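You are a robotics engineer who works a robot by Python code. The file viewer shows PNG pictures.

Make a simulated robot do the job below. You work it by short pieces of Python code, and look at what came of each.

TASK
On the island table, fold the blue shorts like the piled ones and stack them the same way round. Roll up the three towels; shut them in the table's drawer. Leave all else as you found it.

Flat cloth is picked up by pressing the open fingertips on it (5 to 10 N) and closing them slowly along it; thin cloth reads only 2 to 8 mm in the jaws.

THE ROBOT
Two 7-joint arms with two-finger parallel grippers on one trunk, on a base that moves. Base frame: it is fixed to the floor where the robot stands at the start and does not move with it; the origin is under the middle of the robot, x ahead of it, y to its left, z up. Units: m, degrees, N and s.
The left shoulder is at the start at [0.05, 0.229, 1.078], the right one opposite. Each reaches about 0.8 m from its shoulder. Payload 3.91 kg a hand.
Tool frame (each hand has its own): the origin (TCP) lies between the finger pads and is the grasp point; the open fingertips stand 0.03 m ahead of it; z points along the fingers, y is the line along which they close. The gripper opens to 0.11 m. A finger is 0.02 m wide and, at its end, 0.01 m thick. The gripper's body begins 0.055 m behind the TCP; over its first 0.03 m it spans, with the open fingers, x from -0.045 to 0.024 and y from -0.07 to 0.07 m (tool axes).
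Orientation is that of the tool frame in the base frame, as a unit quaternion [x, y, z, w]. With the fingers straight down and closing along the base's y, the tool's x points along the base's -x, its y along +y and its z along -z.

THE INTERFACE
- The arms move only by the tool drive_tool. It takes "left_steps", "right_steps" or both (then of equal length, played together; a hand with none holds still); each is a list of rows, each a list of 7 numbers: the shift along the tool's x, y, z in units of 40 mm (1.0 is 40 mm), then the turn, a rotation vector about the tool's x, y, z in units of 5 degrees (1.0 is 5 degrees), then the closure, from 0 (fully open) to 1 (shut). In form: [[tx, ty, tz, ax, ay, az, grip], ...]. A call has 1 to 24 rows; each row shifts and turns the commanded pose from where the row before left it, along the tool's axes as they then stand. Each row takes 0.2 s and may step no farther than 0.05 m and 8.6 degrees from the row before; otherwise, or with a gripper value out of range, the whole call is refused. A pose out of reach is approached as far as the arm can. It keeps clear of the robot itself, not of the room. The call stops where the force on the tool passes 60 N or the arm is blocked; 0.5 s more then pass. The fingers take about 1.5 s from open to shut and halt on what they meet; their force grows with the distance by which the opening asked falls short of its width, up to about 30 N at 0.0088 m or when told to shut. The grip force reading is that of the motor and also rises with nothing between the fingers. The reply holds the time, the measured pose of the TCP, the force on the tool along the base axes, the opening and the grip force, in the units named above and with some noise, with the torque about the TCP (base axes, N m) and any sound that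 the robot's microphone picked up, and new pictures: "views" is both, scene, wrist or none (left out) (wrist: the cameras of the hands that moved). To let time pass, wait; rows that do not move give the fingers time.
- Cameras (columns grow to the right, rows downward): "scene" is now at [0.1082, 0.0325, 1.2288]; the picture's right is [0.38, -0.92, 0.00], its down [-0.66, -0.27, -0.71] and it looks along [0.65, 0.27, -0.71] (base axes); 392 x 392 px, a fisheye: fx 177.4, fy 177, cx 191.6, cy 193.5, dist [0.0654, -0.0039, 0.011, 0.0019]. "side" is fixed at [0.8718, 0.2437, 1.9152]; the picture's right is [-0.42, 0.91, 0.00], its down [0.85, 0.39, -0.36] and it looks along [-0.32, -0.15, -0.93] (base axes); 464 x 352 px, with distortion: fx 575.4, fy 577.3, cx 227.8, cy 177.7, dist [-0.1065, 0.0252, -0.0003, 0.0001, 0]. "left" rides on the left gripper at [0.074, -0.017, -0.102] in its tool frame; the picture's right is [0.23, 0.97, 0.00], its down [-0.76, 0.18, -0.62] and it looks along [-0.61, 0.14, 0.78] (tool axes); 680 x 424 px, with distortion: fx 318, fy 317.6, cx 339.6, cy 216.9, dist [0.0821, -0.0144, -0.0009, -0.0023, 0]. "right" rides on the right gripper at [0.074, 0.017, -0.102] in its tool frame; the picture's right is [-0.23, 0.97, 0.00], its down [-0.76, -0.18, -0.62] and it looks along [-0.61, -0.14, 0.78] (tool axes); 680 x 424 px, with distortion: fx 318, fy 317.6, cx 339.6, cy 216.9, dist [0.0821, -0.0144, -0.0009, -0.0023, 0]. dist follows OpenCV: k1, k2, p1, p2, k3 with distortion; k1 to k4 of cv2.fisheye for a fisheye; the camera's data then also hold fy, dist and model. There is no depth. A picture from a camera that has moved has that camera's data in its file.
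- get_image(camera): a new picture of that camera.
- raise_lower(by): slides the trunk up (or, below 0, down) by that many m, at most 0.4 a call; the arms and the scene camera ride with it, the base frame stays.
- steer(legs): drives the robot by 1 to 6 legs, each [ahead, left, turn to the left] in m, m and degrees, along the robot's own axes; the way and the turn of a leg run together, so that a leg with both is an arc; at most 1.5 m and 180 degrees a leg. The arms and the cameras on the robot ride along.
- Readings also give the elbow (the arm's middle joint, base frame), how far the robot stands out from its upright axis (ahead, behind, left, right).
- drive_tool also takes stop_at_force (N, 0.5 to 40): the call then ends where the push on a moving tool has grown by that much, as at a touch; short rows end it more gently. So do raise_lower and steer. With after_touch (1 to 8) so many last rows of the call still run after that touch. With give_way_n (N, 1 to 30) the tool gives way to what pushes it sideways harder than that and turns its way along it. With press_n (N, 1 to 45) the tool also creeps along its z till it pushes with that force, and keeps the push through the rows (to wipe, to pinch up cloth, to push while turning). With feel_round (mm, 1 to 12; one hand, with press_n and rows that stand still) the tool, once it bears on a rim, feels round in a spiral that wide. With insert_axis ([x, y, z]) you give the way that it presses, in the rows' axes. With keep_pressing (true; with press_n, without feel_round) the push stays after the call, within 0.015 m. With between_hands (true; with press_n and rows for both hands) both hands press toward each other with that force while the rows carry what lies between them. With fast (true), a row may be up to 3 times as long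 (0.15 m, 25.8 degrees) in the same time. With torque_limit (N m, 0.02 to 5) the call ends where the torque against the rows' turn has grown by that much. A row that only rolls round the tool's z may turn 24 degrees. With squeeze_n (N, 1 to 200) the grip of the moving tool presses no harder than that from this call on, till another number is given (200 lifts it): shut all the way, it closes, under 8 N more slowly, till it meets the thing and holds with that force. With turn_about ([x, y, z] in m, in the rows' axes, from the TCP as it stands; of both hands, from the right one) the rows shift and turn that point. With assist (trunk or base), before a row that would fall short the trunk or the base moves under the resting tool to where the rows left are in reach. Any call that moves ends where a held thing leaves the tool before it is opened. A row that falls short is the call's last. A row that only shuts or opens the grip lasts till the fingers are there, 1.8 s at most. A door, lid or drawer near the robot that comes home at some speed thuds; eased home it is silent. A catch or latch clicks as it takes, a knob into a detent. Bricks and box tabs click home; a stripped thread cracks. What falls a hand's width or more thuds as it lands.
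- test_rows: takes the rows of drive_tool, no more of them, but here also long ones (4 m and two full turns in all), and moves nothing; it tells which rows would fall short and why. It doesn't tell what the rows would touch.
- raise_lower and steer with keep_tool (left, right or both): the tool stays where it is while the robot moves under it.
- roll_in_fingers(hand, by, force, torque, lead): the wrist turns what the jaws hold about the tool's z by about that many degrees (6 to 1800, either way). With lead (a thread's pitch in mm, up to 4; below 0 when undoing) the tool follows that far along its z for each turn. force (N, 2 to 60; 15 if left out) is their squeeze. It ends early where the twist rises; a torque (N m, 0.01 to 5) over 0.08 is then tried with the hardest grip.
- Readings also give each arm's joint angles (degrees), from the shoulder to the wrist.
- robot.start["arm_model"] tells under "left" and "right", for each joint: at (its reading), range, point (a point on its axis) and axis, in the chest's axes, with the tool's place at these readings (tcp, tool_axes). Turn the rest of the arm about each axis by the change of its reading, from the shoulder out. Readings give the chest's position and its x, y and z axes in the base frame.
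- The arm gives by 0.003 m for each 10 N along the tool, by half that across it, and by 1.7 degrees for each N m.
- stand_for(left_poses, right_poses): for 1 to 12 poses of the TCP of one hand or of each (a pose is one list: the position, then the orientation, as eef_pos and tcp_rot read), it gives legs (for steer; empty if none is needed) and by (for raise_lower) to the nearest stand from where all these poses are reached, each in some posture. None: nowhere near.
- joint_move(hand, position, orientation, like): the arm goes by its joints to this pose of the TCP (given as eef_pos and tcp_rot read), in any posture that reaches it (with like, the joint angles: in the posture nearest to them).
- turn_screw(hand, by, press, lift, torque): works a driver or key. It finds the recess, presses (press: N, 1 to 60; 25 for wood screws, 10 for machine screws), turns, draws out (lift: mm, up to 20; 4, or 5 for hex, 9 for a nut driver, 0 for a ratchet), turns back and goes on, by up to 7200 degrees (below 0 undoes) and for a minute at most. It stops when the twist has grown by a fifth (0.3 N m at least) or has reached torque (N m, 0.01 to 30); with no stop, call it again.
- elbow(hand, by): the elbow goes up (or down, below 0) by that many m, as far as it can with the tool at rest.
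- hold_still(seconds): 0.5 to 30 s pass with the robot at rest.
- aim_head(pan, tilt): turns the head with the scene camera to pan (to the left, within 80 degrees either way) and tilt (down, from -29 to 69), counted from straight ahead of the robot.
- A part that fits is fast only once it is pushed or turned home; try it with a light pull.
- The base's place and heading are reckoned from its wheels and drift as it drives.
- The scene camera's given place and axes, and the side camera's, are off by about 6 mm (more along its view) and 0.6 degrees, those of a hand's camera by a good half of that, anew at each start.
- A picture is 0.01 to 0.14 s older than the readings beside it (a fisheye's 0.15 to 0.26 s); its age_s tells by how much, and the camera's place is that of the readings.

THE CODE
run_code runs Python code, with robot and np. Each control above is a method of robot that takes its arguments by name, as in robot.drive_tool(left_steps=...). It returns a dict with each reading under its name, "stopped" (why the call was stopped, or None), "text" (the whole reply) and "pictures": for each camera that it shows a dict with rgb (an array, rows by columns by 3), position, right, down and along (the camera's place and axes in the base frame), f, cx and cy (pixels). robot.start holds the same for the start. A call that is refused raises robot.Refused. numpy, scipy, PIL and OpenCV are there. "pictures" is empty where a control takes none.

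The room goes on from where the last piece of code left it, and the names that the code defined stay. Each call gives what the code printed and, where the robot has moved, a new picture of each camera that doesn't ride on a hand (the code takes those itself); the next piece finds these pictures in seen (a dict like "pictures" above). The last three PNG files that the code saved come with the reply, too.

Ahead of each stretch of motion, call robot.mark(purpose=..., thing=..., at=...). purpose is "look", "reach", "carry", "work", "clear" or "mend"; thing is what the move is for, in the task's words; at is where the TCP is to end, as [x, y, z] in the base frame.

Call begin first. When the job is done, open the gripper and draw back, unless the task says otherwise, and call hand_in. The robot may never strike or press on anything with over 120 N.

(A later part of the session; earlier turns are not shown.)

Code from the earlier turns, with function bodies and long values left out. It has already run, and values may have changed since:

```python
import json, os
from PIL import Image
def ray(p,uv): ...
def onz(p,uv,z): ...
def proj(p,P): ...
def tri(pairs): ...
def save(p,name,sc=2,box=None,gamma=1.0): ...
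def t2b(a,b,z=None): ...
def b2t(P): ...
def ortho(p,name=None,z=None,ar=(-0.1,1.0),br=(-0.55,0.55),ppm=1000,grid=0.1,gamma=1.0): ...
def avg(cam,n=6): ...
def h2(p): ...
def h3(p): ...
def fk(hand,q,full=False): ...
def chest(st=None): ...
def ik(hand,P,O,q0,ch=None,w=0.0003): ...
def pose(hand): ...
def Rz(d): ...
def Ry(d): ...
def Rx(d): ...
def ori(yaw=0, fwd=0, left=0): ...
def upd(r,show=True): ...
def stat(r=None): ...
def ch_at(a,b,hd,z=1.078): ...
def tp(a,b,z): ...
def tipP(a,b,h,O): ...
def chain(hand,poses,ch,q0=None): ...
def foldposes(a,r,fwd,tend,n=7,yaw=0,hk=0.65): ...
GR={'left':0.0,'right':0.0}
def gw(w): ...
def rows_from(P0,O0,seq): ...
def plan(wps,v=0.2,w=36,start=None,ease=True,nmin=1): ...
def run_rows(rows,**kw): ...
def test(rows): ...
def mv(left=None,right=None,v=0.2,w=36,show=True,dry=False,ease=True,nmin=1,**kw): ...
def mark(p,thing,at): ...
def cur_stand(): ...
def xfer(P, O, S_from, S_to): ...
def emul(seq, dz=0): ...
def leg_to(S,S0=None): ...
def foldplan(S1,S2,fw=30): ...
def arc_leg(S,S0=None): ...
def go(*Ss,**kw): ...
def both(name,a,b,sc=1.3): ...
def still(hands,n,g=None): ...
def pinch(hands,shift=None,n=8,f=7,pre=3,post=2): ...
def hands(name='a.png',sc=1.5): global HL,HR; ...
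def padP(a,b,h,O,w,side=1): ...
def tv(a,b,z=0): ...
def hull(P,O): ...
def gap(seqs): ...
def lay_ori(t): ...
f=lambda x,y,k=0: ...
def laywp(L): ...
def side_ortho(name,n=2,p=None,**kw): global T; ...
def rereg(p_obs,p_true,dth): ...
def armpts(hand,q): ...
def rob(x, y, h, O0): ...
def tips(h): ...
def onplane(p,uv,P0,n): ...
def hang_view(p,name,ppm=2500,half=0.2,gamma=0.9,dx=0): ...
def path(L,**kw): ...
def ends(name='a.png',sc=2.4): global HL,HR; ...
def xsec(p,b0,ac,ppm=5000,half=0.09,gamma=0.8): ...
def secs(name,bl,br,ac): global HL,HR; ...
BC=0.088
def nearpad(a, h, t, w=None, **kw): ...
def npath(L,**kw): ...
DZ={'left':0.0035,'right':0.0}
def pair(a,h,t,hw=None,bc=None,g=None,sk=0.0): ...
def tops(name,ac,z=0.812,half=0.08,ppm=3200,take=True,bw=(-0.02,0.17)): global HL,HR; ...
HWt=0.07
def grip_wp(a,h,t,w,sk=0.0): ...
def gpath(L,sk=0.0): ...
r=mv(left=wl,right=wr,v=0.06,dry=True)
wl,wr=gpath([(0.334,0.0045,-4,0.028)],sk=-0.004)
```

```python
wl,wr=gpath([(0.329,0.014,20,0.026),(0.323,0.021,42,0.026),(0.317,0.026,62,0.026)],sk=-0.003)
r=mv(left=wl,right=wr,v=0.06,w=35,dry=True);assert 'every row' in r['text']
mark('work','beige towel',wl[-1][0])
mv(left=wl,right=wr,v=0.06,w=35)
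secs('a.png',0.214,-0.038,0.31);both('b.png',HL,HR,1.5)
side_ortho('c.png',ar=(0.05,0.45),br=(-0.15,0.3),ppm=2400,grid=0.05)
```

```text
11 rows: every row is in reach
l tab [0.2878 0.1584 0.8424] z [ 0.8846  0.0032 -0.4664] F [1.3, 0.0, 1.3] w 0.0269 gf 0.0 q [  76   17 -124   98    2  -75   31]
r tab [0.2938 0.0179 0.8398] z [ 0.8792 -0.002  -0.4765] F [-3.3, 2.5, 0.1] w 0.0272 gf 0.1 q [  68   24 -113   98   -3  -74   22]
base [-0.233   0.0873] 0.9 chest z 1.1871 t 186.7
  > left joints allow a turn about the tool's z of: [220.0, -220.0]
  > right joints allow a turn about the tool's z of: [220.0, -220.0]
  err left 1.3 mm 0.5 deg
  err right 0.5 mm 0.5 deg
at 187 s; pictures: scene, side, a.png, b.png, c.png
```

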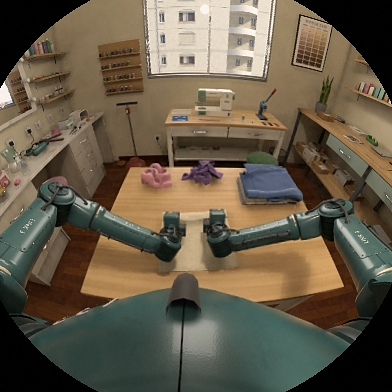

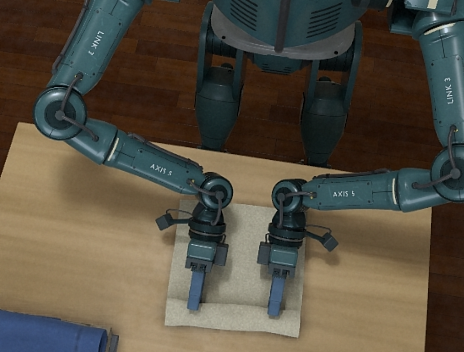

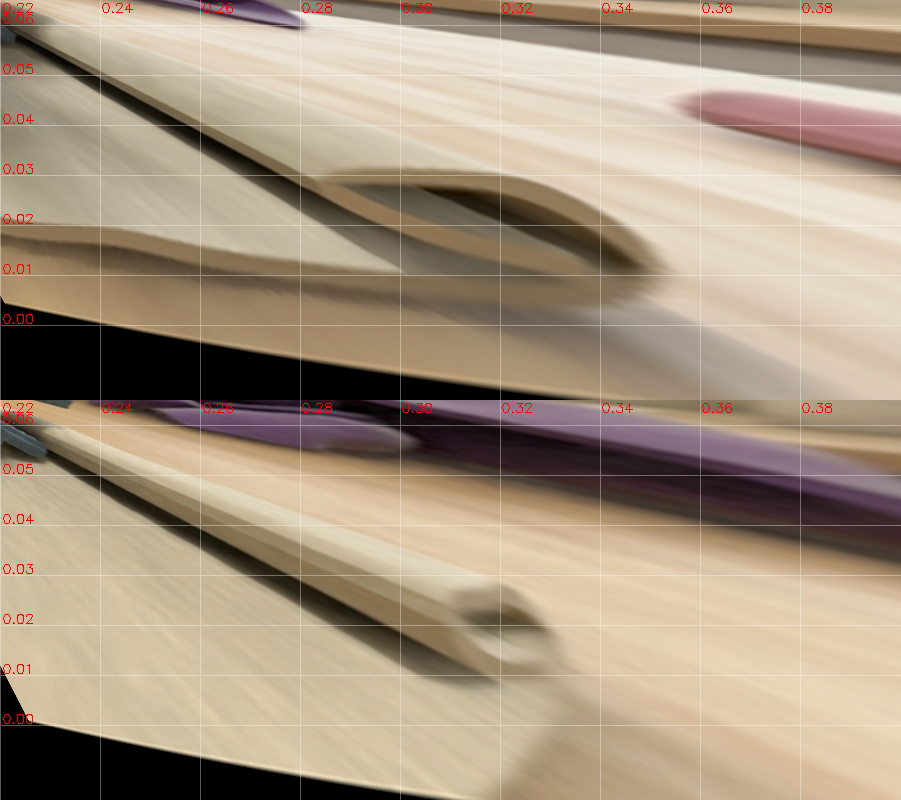

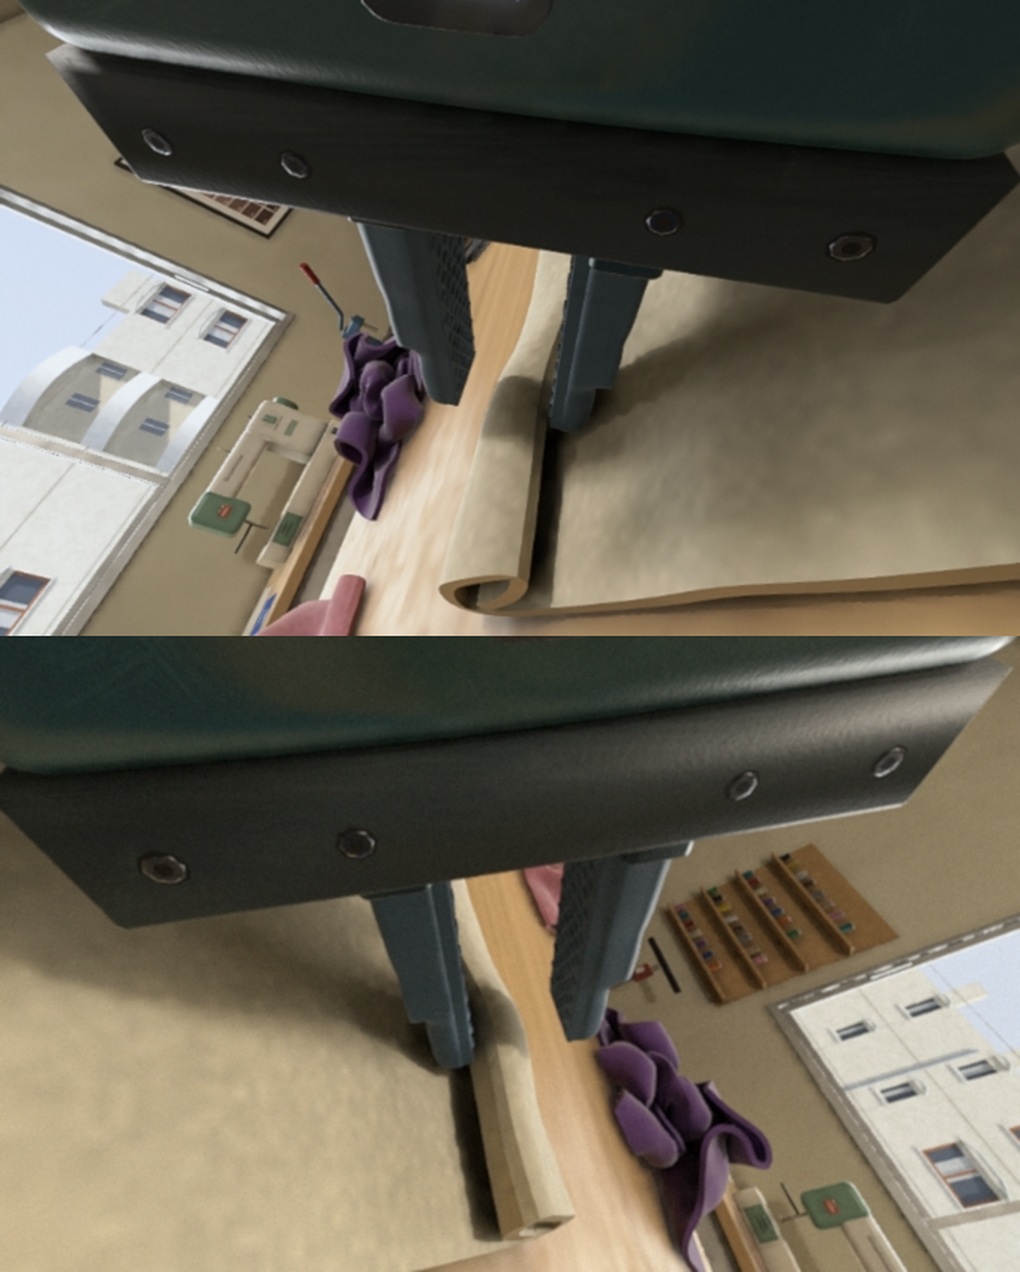

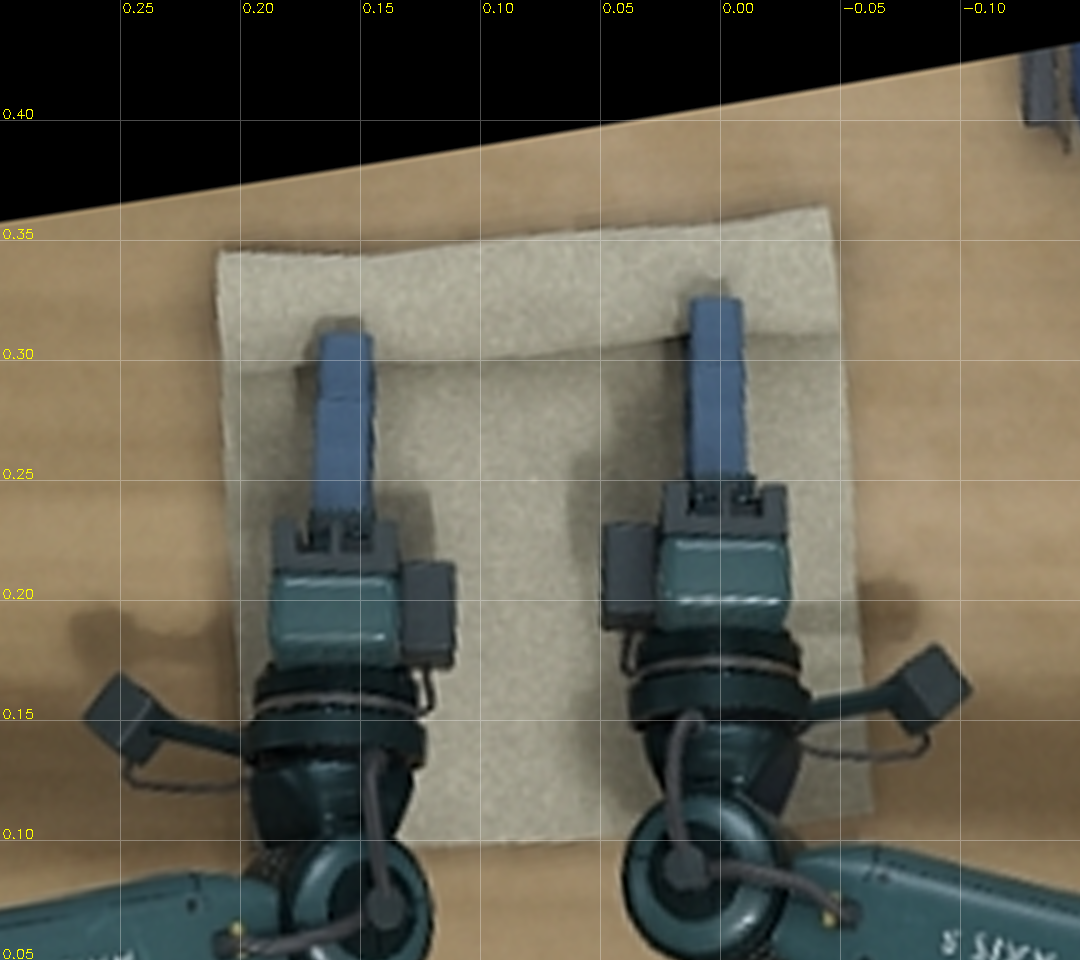

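```python
q0=np.array([80,15,-100,70,110,-90,-50.])
for cz in (1.12,1.187,1.25):
    for x in (0.36,0.40,0.44,0.48,0.52):
        ch=ch_at(-0.21,BC,0,cz);row=[]
        for t in (-25,-35,-45,-55):
            (P,O,_),_=pair(-0.21+x,0.012,t,hw=0.075)
            q,e,er=ik('left',P,O,q0,ch);row.append(f'{t}:{e*1000:.0f}mm/{er:.0f} j4={q[3]:.0f} j5={q[4]:.0f} j6={q[5]:.0f}')
        (P,O,_),_=pair(-0.21+x,0.022,60,hw=0.075)
        q,e,er=ik('left',P,O,np.array([76,17,-124,98,2,-75,31.]),ch)
        print(cz,x,' | '.join(row),f'|| 60:{e*1000:.0f}mm j4={q[3]:.0f} j6={q[5]:.0f}')
```

```text
1.12 0.36 -25:0mm/0 j4=94 j5=108 j6=-85 | -35:0mm/0 j4=84 j5=115 j6=-91 | -45:0mm/0 j4=74 j5=121 j6=-99 | -55:0mm/0 j4=62 j5=126 j6=-108 || 60:0mm j4=135 j6=-113
1.12 0.4 -25:0mm/0 j4=84 j5=109 j6=-88 | -35:0mm/0 j4=72 j5=115 j6=-95 | -45:0mm/0 j4=60 j5=120 j6=-104 | -55:0mm/0 j4=44 j5=127 j6=-113 || 60:0mm j4=131 j6=-104
1.12 0.44 -25:0mm/0 j4=72 j5=109 j6=-91 | -35:0mm/0 j4=58 j5=115 j6=-100 | -45:0mm/0 j4=41 j5=117 j6=-110 | -55:6mm/2 j4=24 j5=160 j6=-113 || 60:0mm j4=126 j6=-96
1.12 0.48 -25:0mm/0 j4=57 j5=109 j6=-94 | -35:0mm/0 j4=38 j5=113 j6=-105 | -45:7mm/2 j4=11 j5=156 j6=-113 | -55:25mm/7 j4=17 j5=159 j6=-113 || 60:0mm j4=120 j6=-89
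1.12 0.52 -25:0mm/0 j4=36 j5=109 j6=-99 | -35:9mm/2 j4=8 j5=105 j6=-109 | -45:29mm/7 j4=8 j5=113 j6=-113 | -55:47mm/12 j4=11 j5=158 j6=-113 || 60:0mm j4=113 j6=-81
1.187 0.36 -25:0mm/0 j4=89 j5=102 j6=-80 | -35:0mm/0 j4=78 j5=111 j6=-87 | -45:0mm/0 j4=65 j5=117 j6=-96 | -55:0mm/0 j4=50 j5=120 j6=-106 || 60:0mm j4=125 j6=-107
1.187 0.4 -25:0mm/0 j4=78 j5=104 j6=-83 | -35:0mm/0 j4=65 j5=111 j6=-91 | -45:0mm/0 j4=49 j5=116 j6=-101 | -55:0mm/0 j4=25 j5=121 j6=-113 || 60:0mm j4=121 j6=-100
1.187 0.44 -25:0mm/0 j4=65 j5=106 j6=-86 | -35:0mm/0 j4=49 j5=111 j6=-96 | -45:0mm/0 j4=22 j5=112 j6=-109 | -55:16mm/4 j4=9 j5=155 j6=-113 || 60:0mm j4=116 j6=-92
1.187 0.48 -25:0mm/0 j4=49 j5=107 j6=-90 | -35:0mm/0 j4=19 j5=109 j6=-102 | -45:18mm/5 j4=8 j5=109 j6=-109 | -55:37mm/9 j4=8 j5=121 j6=-112 || 60:0mm j4=111 j6=-85
1.187 0.52 -25:0mm/0 j4=19 j5=107 j6=-95 | -35:18mm/5 j4=8 j5=103 j6=-101 | -45:38mm/10 j4=8 j5=106 j6=-105 | -55:57mm/15 j4=8 j5=108 j6=-109 || 60:0mm j4=104 j6=-78
1.25 0.36 -25:0mm/0 j4=81 j5=99 j6=-76 | -35:0mm/0 j4=68 j5=107 j6=-84 | -45:0mm/0 j4=53 j5=113 j6=-94 | -55:0mm/0 j4=30 j5=114 j6=-106 || 60:0mm j4=113 j6=-102
1.25 0.4 -25:0mm/0 j4=69 j5=102 j6=-78 | -35:0mm/0 j4=54 j5=109 j6=-88 | -45:0mm/0 j4=32 j5=112 j6=-100 | -55:12mm/3 j4=8 j5=114 j6=-110 || 60:0mm j4=109 j6=-95
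1.25 0.44 -25:0mm/0 j4=55 j5=104 j6=-82 | -35:0mm/0 j4=33 j5=109 j6=-93 | -45:11mm/3 j4=8 j5=108 j6=-103 | -55:31mm/8 j4=8 j5=112 j6=-107 || 60:0mm j4=105 j6=-88
1.25 0.48 -25:0mm/0 j4=35 j5=105 j6=-86 | -35:10mm/3 j4=8 j5=105 j6=-97 | -45:30mm/8 j4=8 j5=106 j6=-101 | -55:50mm/13 j4=8 j5=109 j6=-105 || 60:0mm j4=100 j6=-81
1.25 0.52 -25:9mm/3 j4=8 j5=100 j6=-89 | -35:29mm/8 j4=8 j5=103 j6=-93 | -45:49mm/13 j4=8 j5=104 j6=-97 | -55:68mm/18 j4=8 j5=107 j6=-101 || 60:0mm j4=93 j6=-74
at 187 s; pictures: none, as the robot has not moved
```

```python
HWt=0.075
wl,wr=gpath([(0.28,0.045,55,0.03),(0.18,0.035,10,0.03),(0.175,0.009,0,0.03)])
r=mv(left=wl,right=wr,v=0.12,dry=True);assert 'every row' in r['text']
mark('reach','beige towel',wl[-1][0])
mv(left=wl,right=wr,v=0.12,show=False)
rows={}
for h,d in(('left',0.118),('right',0.127)):
    P,O=pose(h);v_=O.T@tv(-d,0)/0.04;sp=np.array([0.5]+[1]*8+[0.5]);sp/=sp.sum()
    rows[h]=[[0,0,0,0,0,0,GR[h]]]*4+[[float(v_[0]*k),float(v_[1]*k),0,0,0,0,GR[h]] for k in sp]
r=test(rows);print(r['text']);assert 'every row' in r['text']
mark('work','beige towel',pose('left')[0]+tv(-0.118,0))
r=run_rows(rows,press_n=3);stat(r)
side_ortho('a.png',ar=(-0.1,0.35),br=(-0.15,0.3),ppm=2400,grid=0.05)
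```

```text
11 rows: every row is in reach
every row is in reach
l tab [0.0572 0.1625 0.8344] z [ 0.0056 -0.0009 -1.    ] F [1.2, 0.4, 3.1] w 0.0301 gf 0.1 q [  80   26 -114  122   66  -71   11]
r tab [0.0488 0.0129 0.8343] z [ 0.0065  0.0047 -1.    ] F [2.1, -0.5, 4.7] w 0.0301 gf 0.1 q [  69   32 -105  125   60  -80    9]
base [-0.233   0.0873] 0.9 chest z 1.1867 t 192.8
  > left joints allow a turn about the tool's z of: [200.0, -200.0]
  > right joints allow a turn about the tool's z of: [190.0, -200.0]
at 193 s; pictures: scene, side, a.png
```

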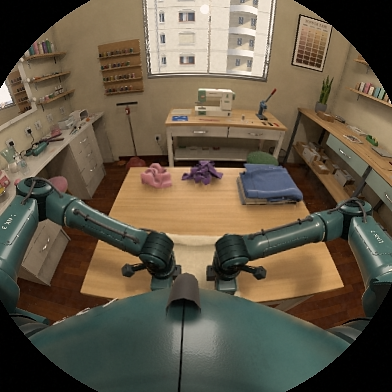

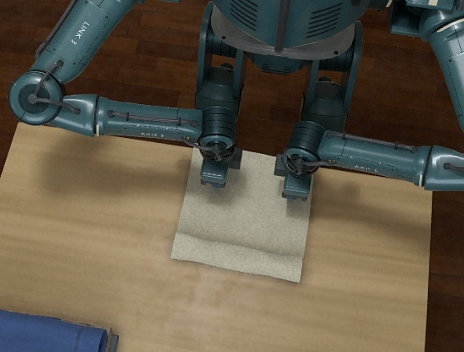

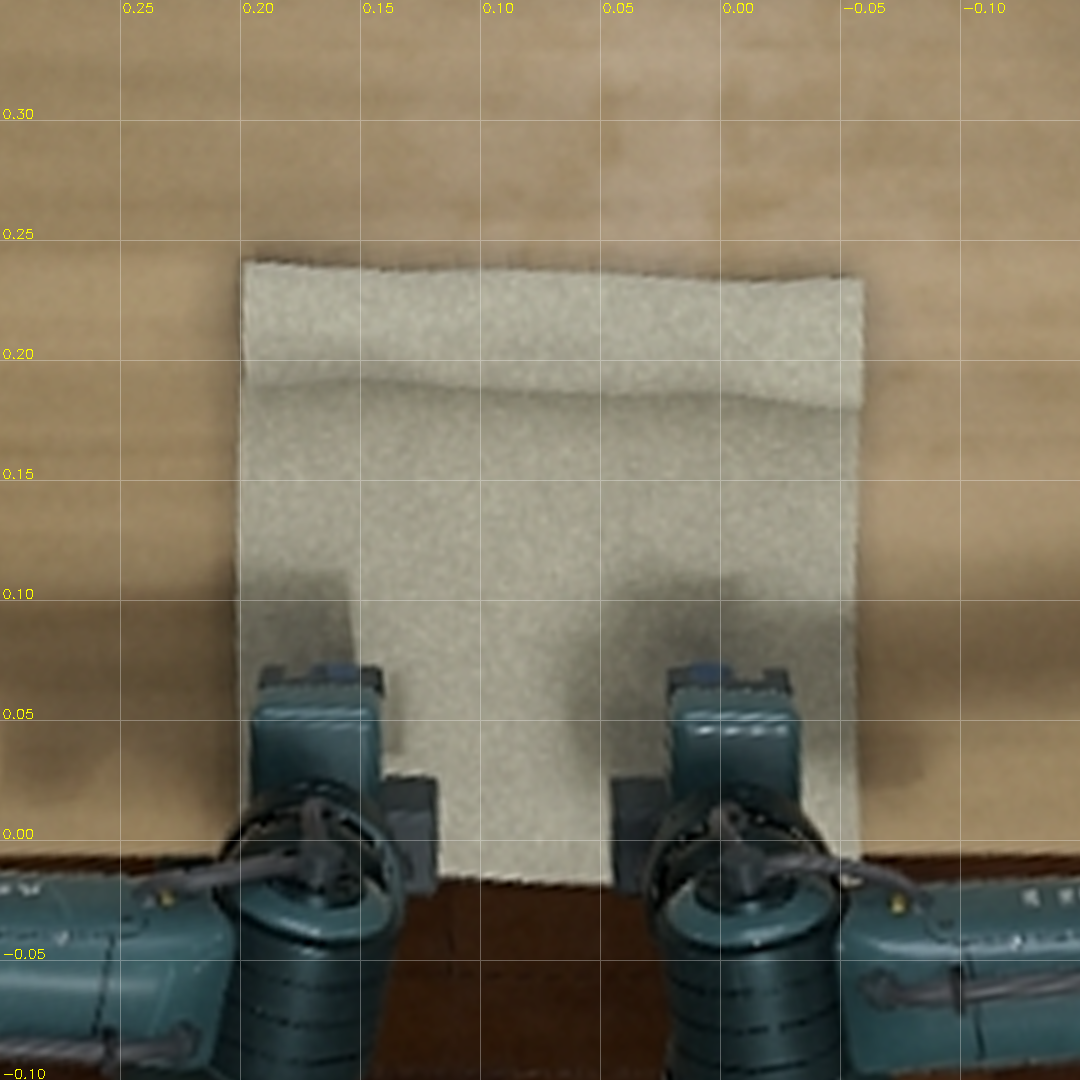

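```python
HWt=0.08;BC=0.087;DZ={'left':0.001,'right':0.0}
wl,wr=gpath([(0.08,0.035,0,0.04),(0.21,0.04,-3,0.066)],sk=0.005)
mark('reach','beige towel',wl[-1][0])
mv(left=wl,right=wr,v=0.12,show=True)
tops('a.png',0.215)
```

```text
l tab [0.2165 0.1673 0.8697] z [-0.0569 -0.0067 -0.9984] F [-0.1, 0.0, 0.5] w 0.0669 gf 0.1 q [  84   22 -106   90   88  -73  -23]
r tab [0.206  0.0079 0.8682] z [-0.0536 -0.0047 -0.9985] F [0.2, -0.5, -0.2] w 0.0669 gf 0.2 q [ 77  28 -96  95  80 -80 -21]
base [-0.233   0.0873] 0.9 chest z 1.1877 t 195.2
  > left joints allow a turn about the tool's z of: [140.0, -190.0]
  > right joints allow a turn about the tool's z of: [210.0, -150.0]
  err left 1.3 mm 0.7 deg
  err right 2.1 mm 0.5 deg
at 195 s; pictures: scene, side, a.png
```

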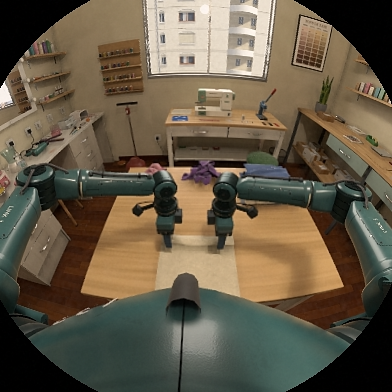

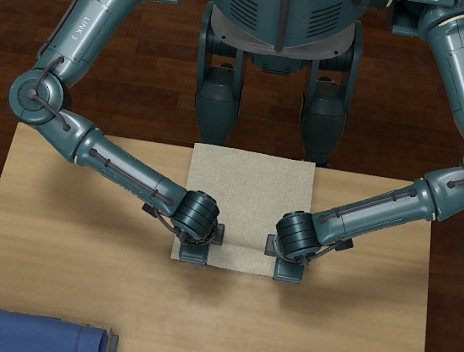

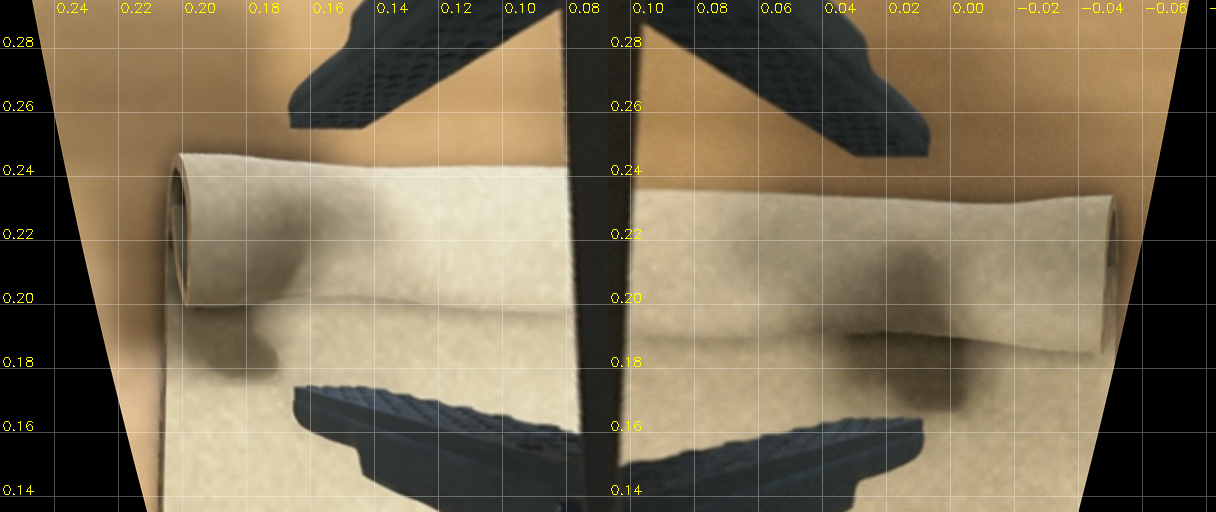

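```python
BC=0.08
wl,wr=gpath([(0.217,0.02,-2,0.064),(0.217,0.0045,-2,0.062)],sk=0.0055)
mark('reach','beige towel',wl[-1][0])
mv(left=wl,right=wr,v=0.06,show=False)
wl,wr=gpath([(0.219,0.0045,-2,0.045),(0.229,0.005,0,0.014),(0.229,0.0052,0,0.0)],sk=0.0055)
mark('work','beige towel',wl[-1][0])
mv(left=wl,right=wr,v=0.03,nmin=9,ease=False,show=False)
r=run_rows(still(['left','right'],1,1.0));stat(r)
tops('a.png',0.215);both('b.png',HL,HR,1.5)
```

```text
l tab [0.2344 0.16   0.8372] z [ 0.0035 -0.0048 -1.    ] F [-0.5, -1.0, 3.4] w 0.0077 gf 23.8 q [  81   19 -107   84   83  -69  -23]
r tab [0.2236 0.0004 0.835 ] z [ 0.0012 -0.0016 -1.    ] F [0.0, -0.3, -0.4] w 0.0147 gf 26.6 q [ 74  27 -98  91  75 -75 -22]
base [-0.233   0.0873] 0.9 chest z 1.1877 t 199.8
  > left_mean force: [-0.68, -1.02, 3.37]
  > right_mean force: [0.12, -0.2, -0.35]
  > left joints allow a turn about the tool's z of: [150.0, -200.0]
  > right joints allow a turn about the tool's z of: [200.0, -150.0]
at 200 s; pictures: scene, side, a.png, b.png
```

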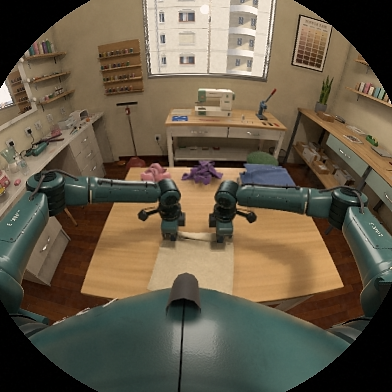

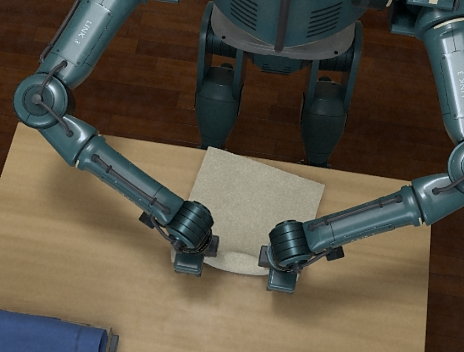

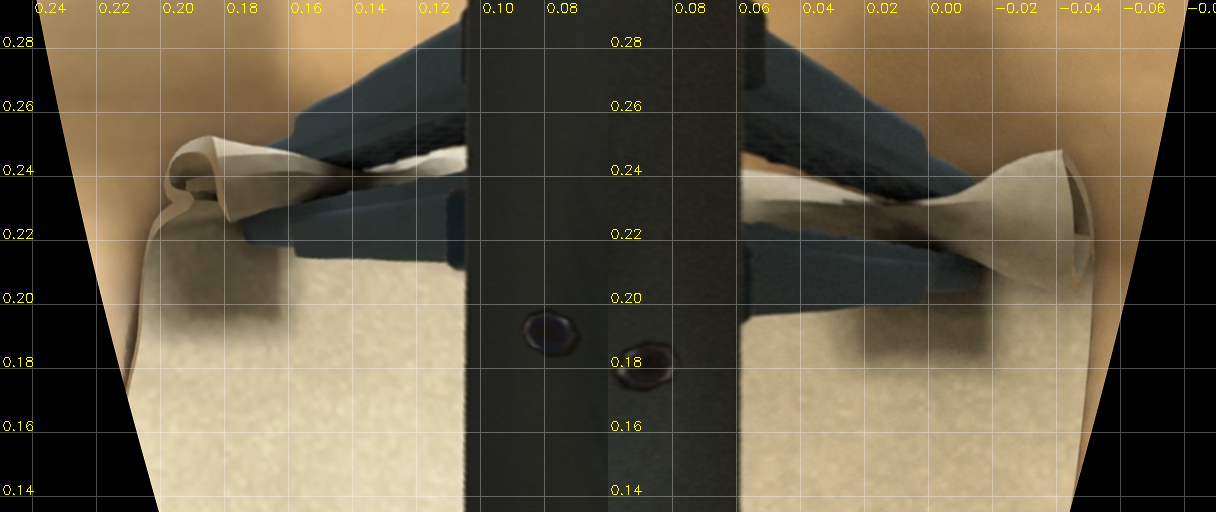

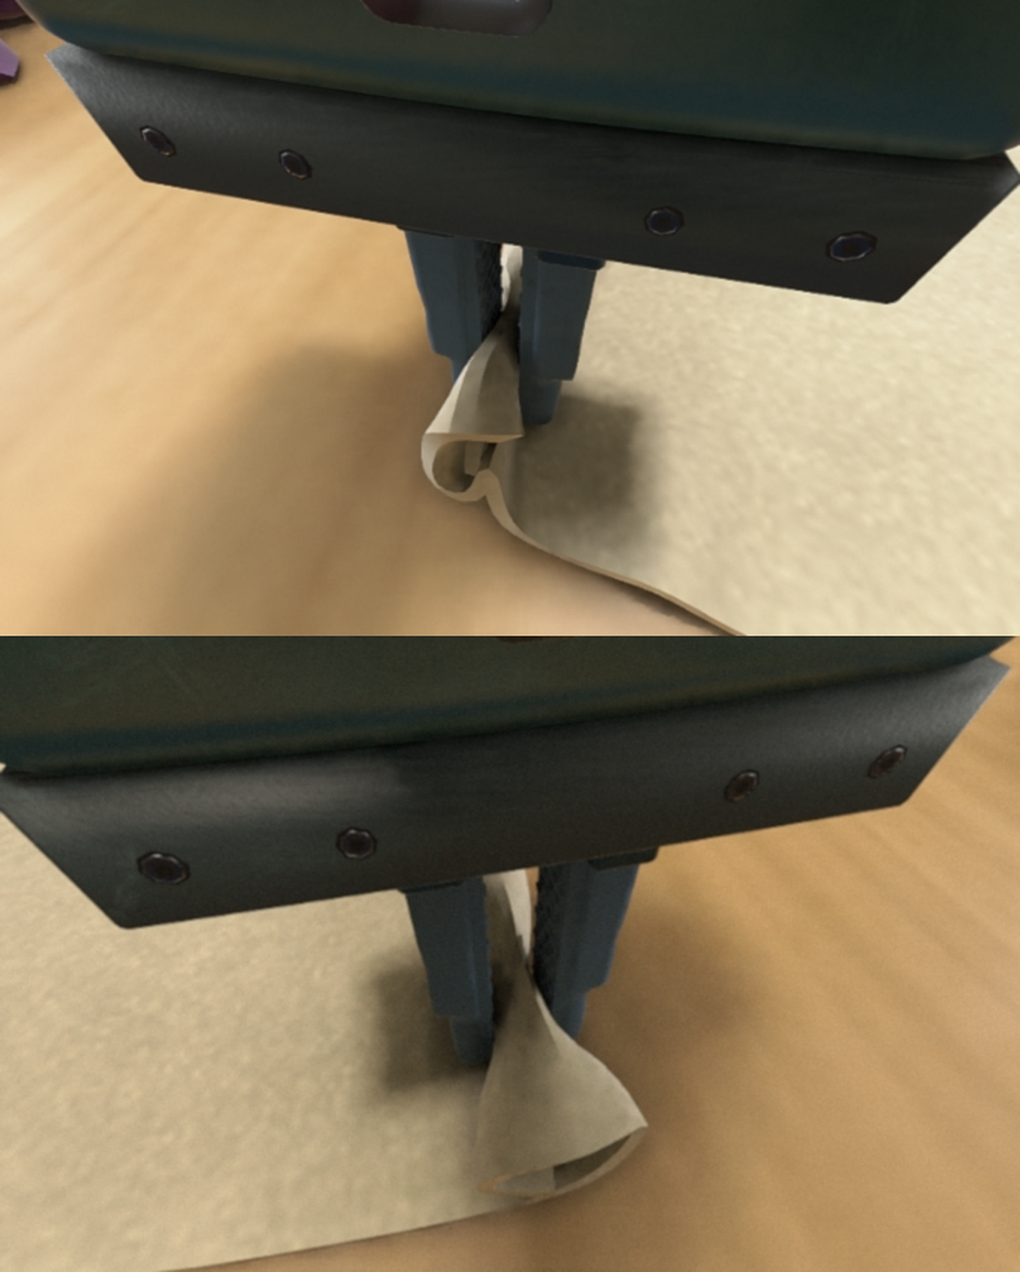

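```python
(PL,OL),(PR,OR)=pose('left'),pose('right')
wl=[(PL+tv(-0.042,0,0.003),None)];wr=[(PR+tv(-0.003,0,0.001),None)]
mark('mend','beige towel',wl[-1][0])
mv(left=wl,right=wr,v=0.04,show=False)
mv(left=[(None,None,gw(0.045)),(wl[0][0]+[0,0,0.05],None)],right=[(None,None,gw(0.05)),(wr[0][0]+[0,0,0.05],None)],v=0.1)
tops('a.png',0.2,half=0.1);both('b.png',HL,HR,1.5)
side_ortho('c.png',ar=(-0.1,0.35),br=(-0.15,0.3),ppm=2400,grid=0.05)
```

```text
l tab [0.1922 0.16   0.8901] z [ 0.0024 -0.0032 -1.    ] F [0.2, 0.0, 0.4] w 0.0445 gf 0.1 q [  87   24 -106   99   84  -73  -14]
r tab [ 0.2208 -0.0003  0.8863] z [ 0.0016  0.0012 -1.    ] F [0.4, -0.4, -0.2] w 0.0499 gf 0.1 q [ 79  29 -96  96  79 -80 -21]
base [-0.233   0.0873] 0.9 chest z 1.1867 t 204.1
  > left joints allow a turn about the tool's z of: [150.0, -190.0]
  > right joints allow a turn about the tool's z of: [210.0, -150.0]
  err left 0.2 mm 0.0 deg
  err right 0.8 mm 0.3 deg
at 204 s; pictures: scene, side, a.png, b.png, c.png
```

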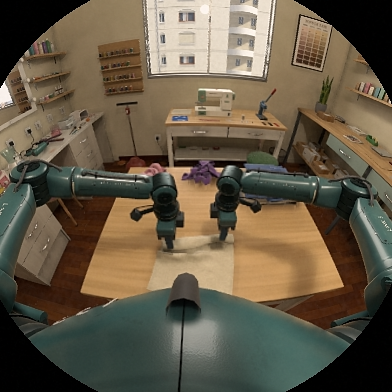

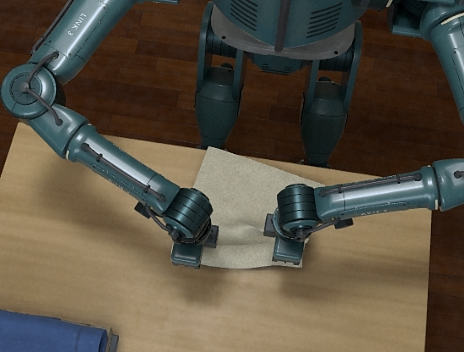

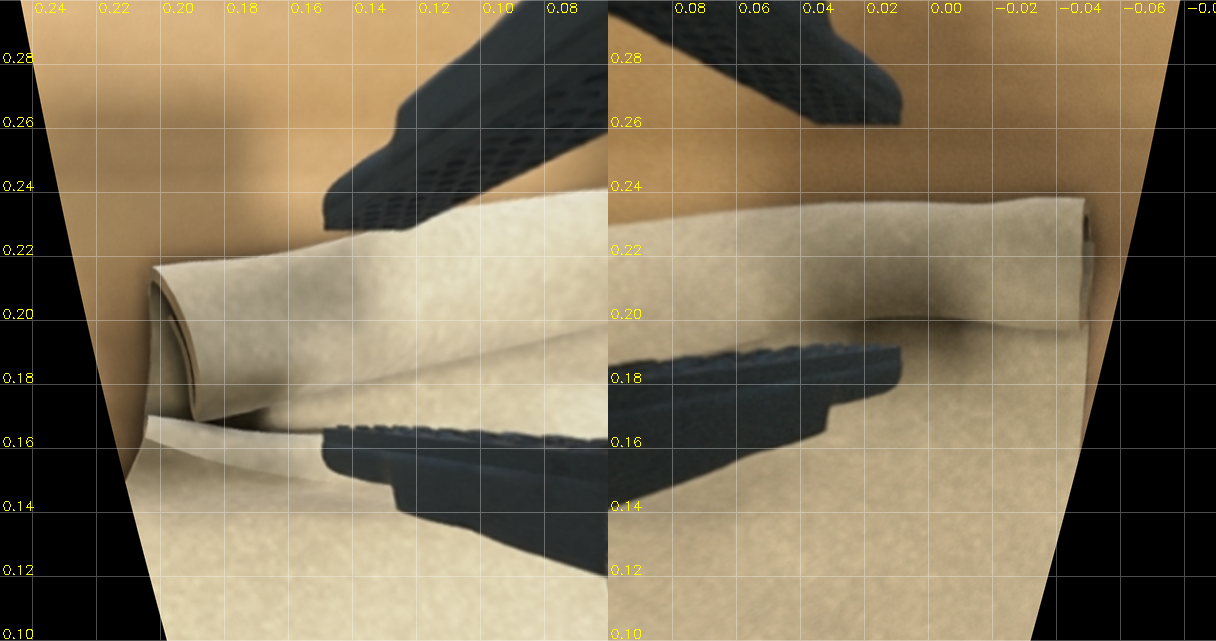

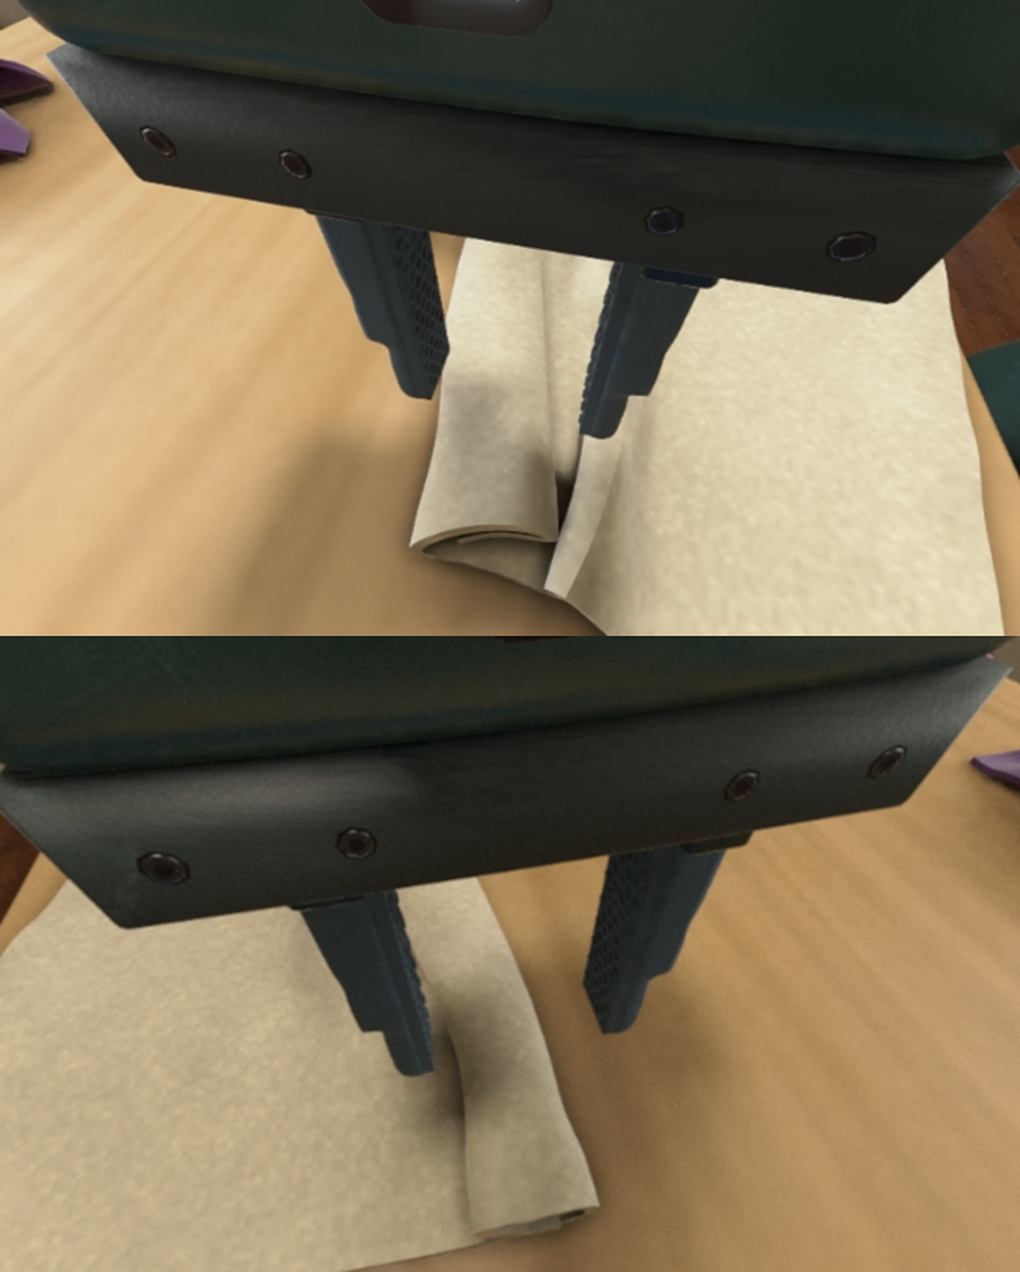

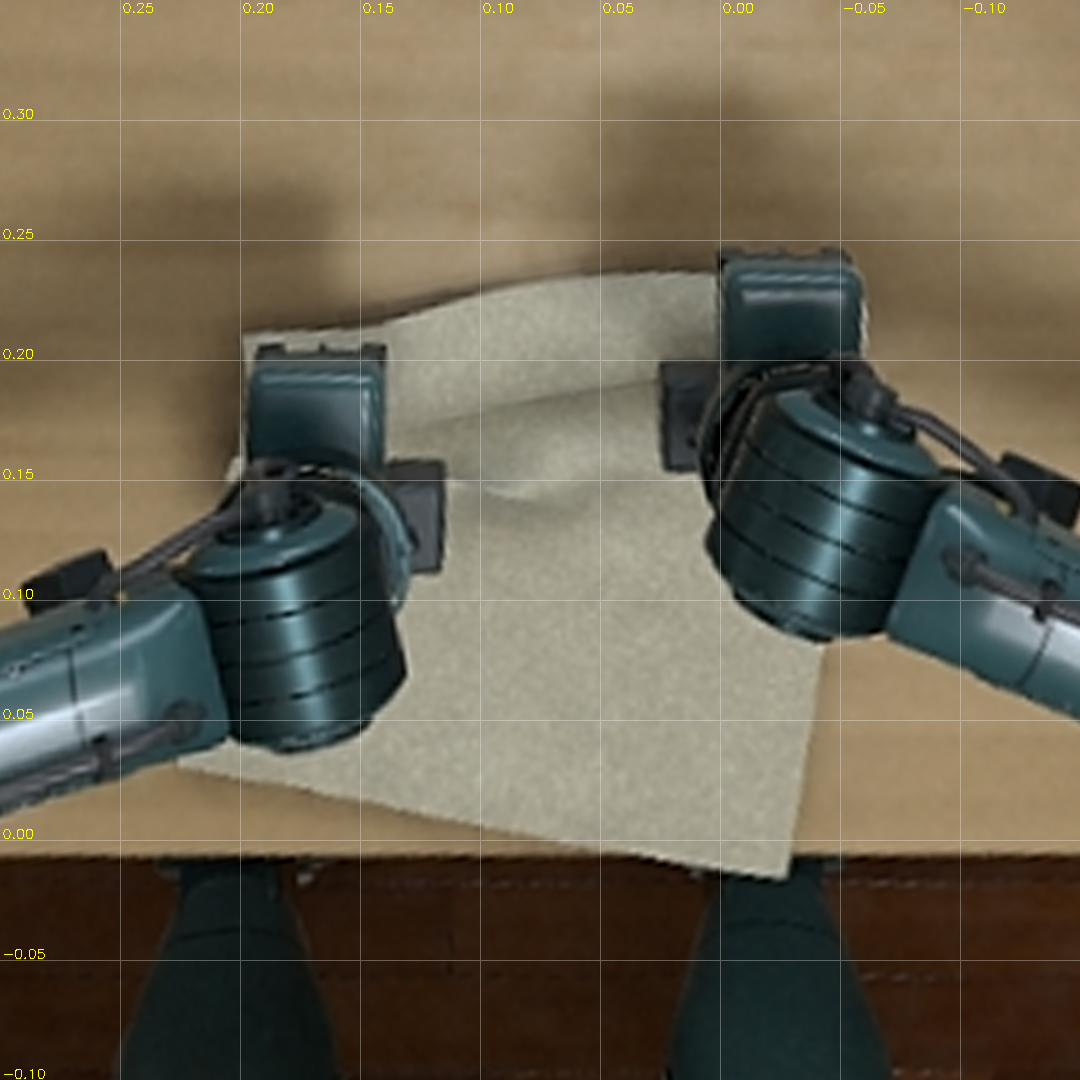

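```python
import inspect
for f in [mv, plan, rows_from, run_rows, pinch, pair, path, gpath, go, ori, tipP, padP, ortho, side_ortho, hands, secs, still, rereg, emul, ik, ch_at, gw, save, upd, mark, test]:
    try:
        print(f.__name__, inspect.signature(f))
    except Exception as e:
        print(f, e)
print(cur_stand(), pose('left'), pose('right'))
side_ortho('s0.png')
p=robot.get_image(camera='scene')
print(type(p), p.keys() if hasattr(p,'keys') else '')
```

```text
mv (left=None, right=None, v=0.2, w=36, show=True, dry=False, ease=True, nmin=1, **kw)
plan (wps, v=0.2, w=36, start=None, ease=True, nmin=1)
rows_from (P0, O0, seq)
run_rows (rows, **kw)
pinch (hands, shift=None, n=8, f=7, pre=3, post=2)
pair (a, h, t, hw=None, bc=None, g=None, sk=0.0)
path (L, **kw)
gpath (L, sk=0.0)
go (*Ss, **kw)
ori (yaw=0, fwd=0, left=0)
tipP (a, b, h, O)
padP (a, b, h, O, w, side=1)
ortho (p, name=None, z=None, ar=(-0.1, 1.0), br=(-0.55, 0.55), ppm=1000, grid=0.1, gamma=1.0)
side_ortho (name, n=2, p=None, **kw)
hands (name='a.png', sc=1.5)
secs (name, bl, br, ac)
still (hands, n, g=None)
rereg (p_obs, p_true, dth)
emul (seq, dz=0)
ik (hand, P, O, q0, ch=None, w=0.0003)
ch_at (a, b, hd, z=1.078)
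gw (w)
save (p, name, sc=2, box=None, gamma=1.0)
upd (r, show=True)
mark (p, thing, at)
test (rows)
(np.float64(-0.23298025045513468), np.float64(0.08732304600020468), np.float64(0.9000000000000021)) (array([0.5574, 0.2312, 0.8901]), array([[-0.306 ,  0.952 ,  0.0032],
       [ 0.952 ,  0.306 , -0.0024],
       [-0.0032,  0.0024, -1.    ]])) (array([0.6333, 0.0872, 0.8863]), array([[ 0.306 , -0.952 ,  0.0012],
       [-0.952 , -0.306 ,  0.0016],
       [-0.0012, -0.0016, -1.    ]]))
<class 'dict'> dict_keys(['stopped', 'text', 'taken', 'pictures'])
at 204 s; pictures: s0.png
```

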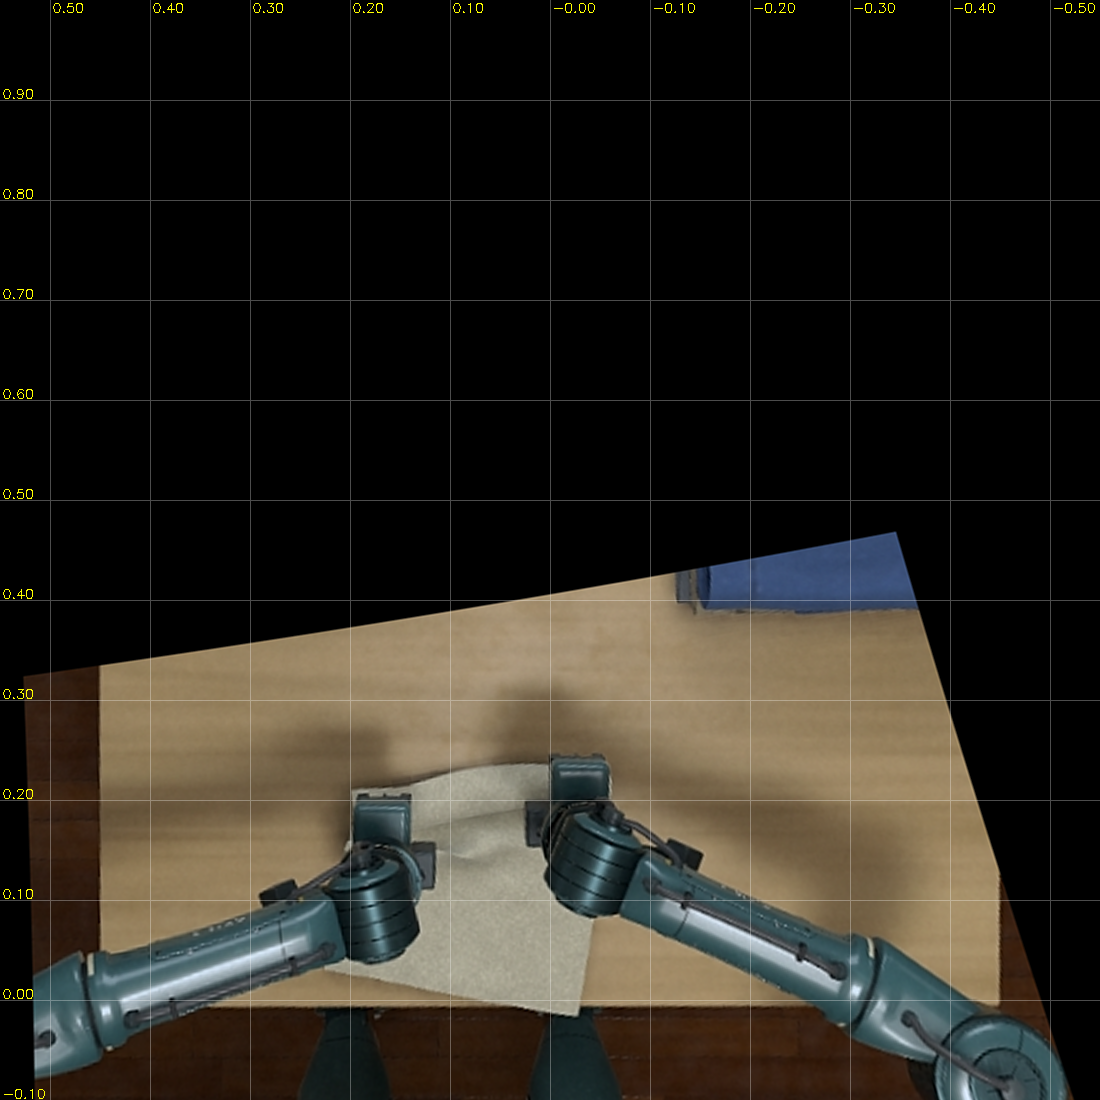

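```python
p=robot.get_image(camera='scene')['pictures']['scene']
save(p,'sc.png',2.5)
hands('a.png')
print(pair(0.0,0.02,60))
print(ori(-90,60,0)); print(ori(90,60,0))
```

```text
((array([0.3495, 0.1649, 0.836 ]), array([[-0.304 ,  0.4763,  0.825 ],
       [ 0.9527,  0.152 ,  0.2633],
       [-0.    ,  0.866 , -0.5   ]]), None), (array([0.3981, 0.0124, 0.835 ]), array([[ 0.304 , -0.4763,  0.825 ],
       [-0.9527, -0.152 ,  0.2633],
       [-0.    , -0.866 , -0.5   ]]), None))
[[-0.304   0.4763  0.825 ]
 [ 0.9527  0.152   0.2633]
 [-0.      0.866  -0.5   ]]
[[ 0.304  -0.4763  0.825 ]
 [-0.9527 -0.152   0.2633]
 [-0.     -0.866  -0.5   ]]
at 204 s; pictures: sc.png, a.png
```

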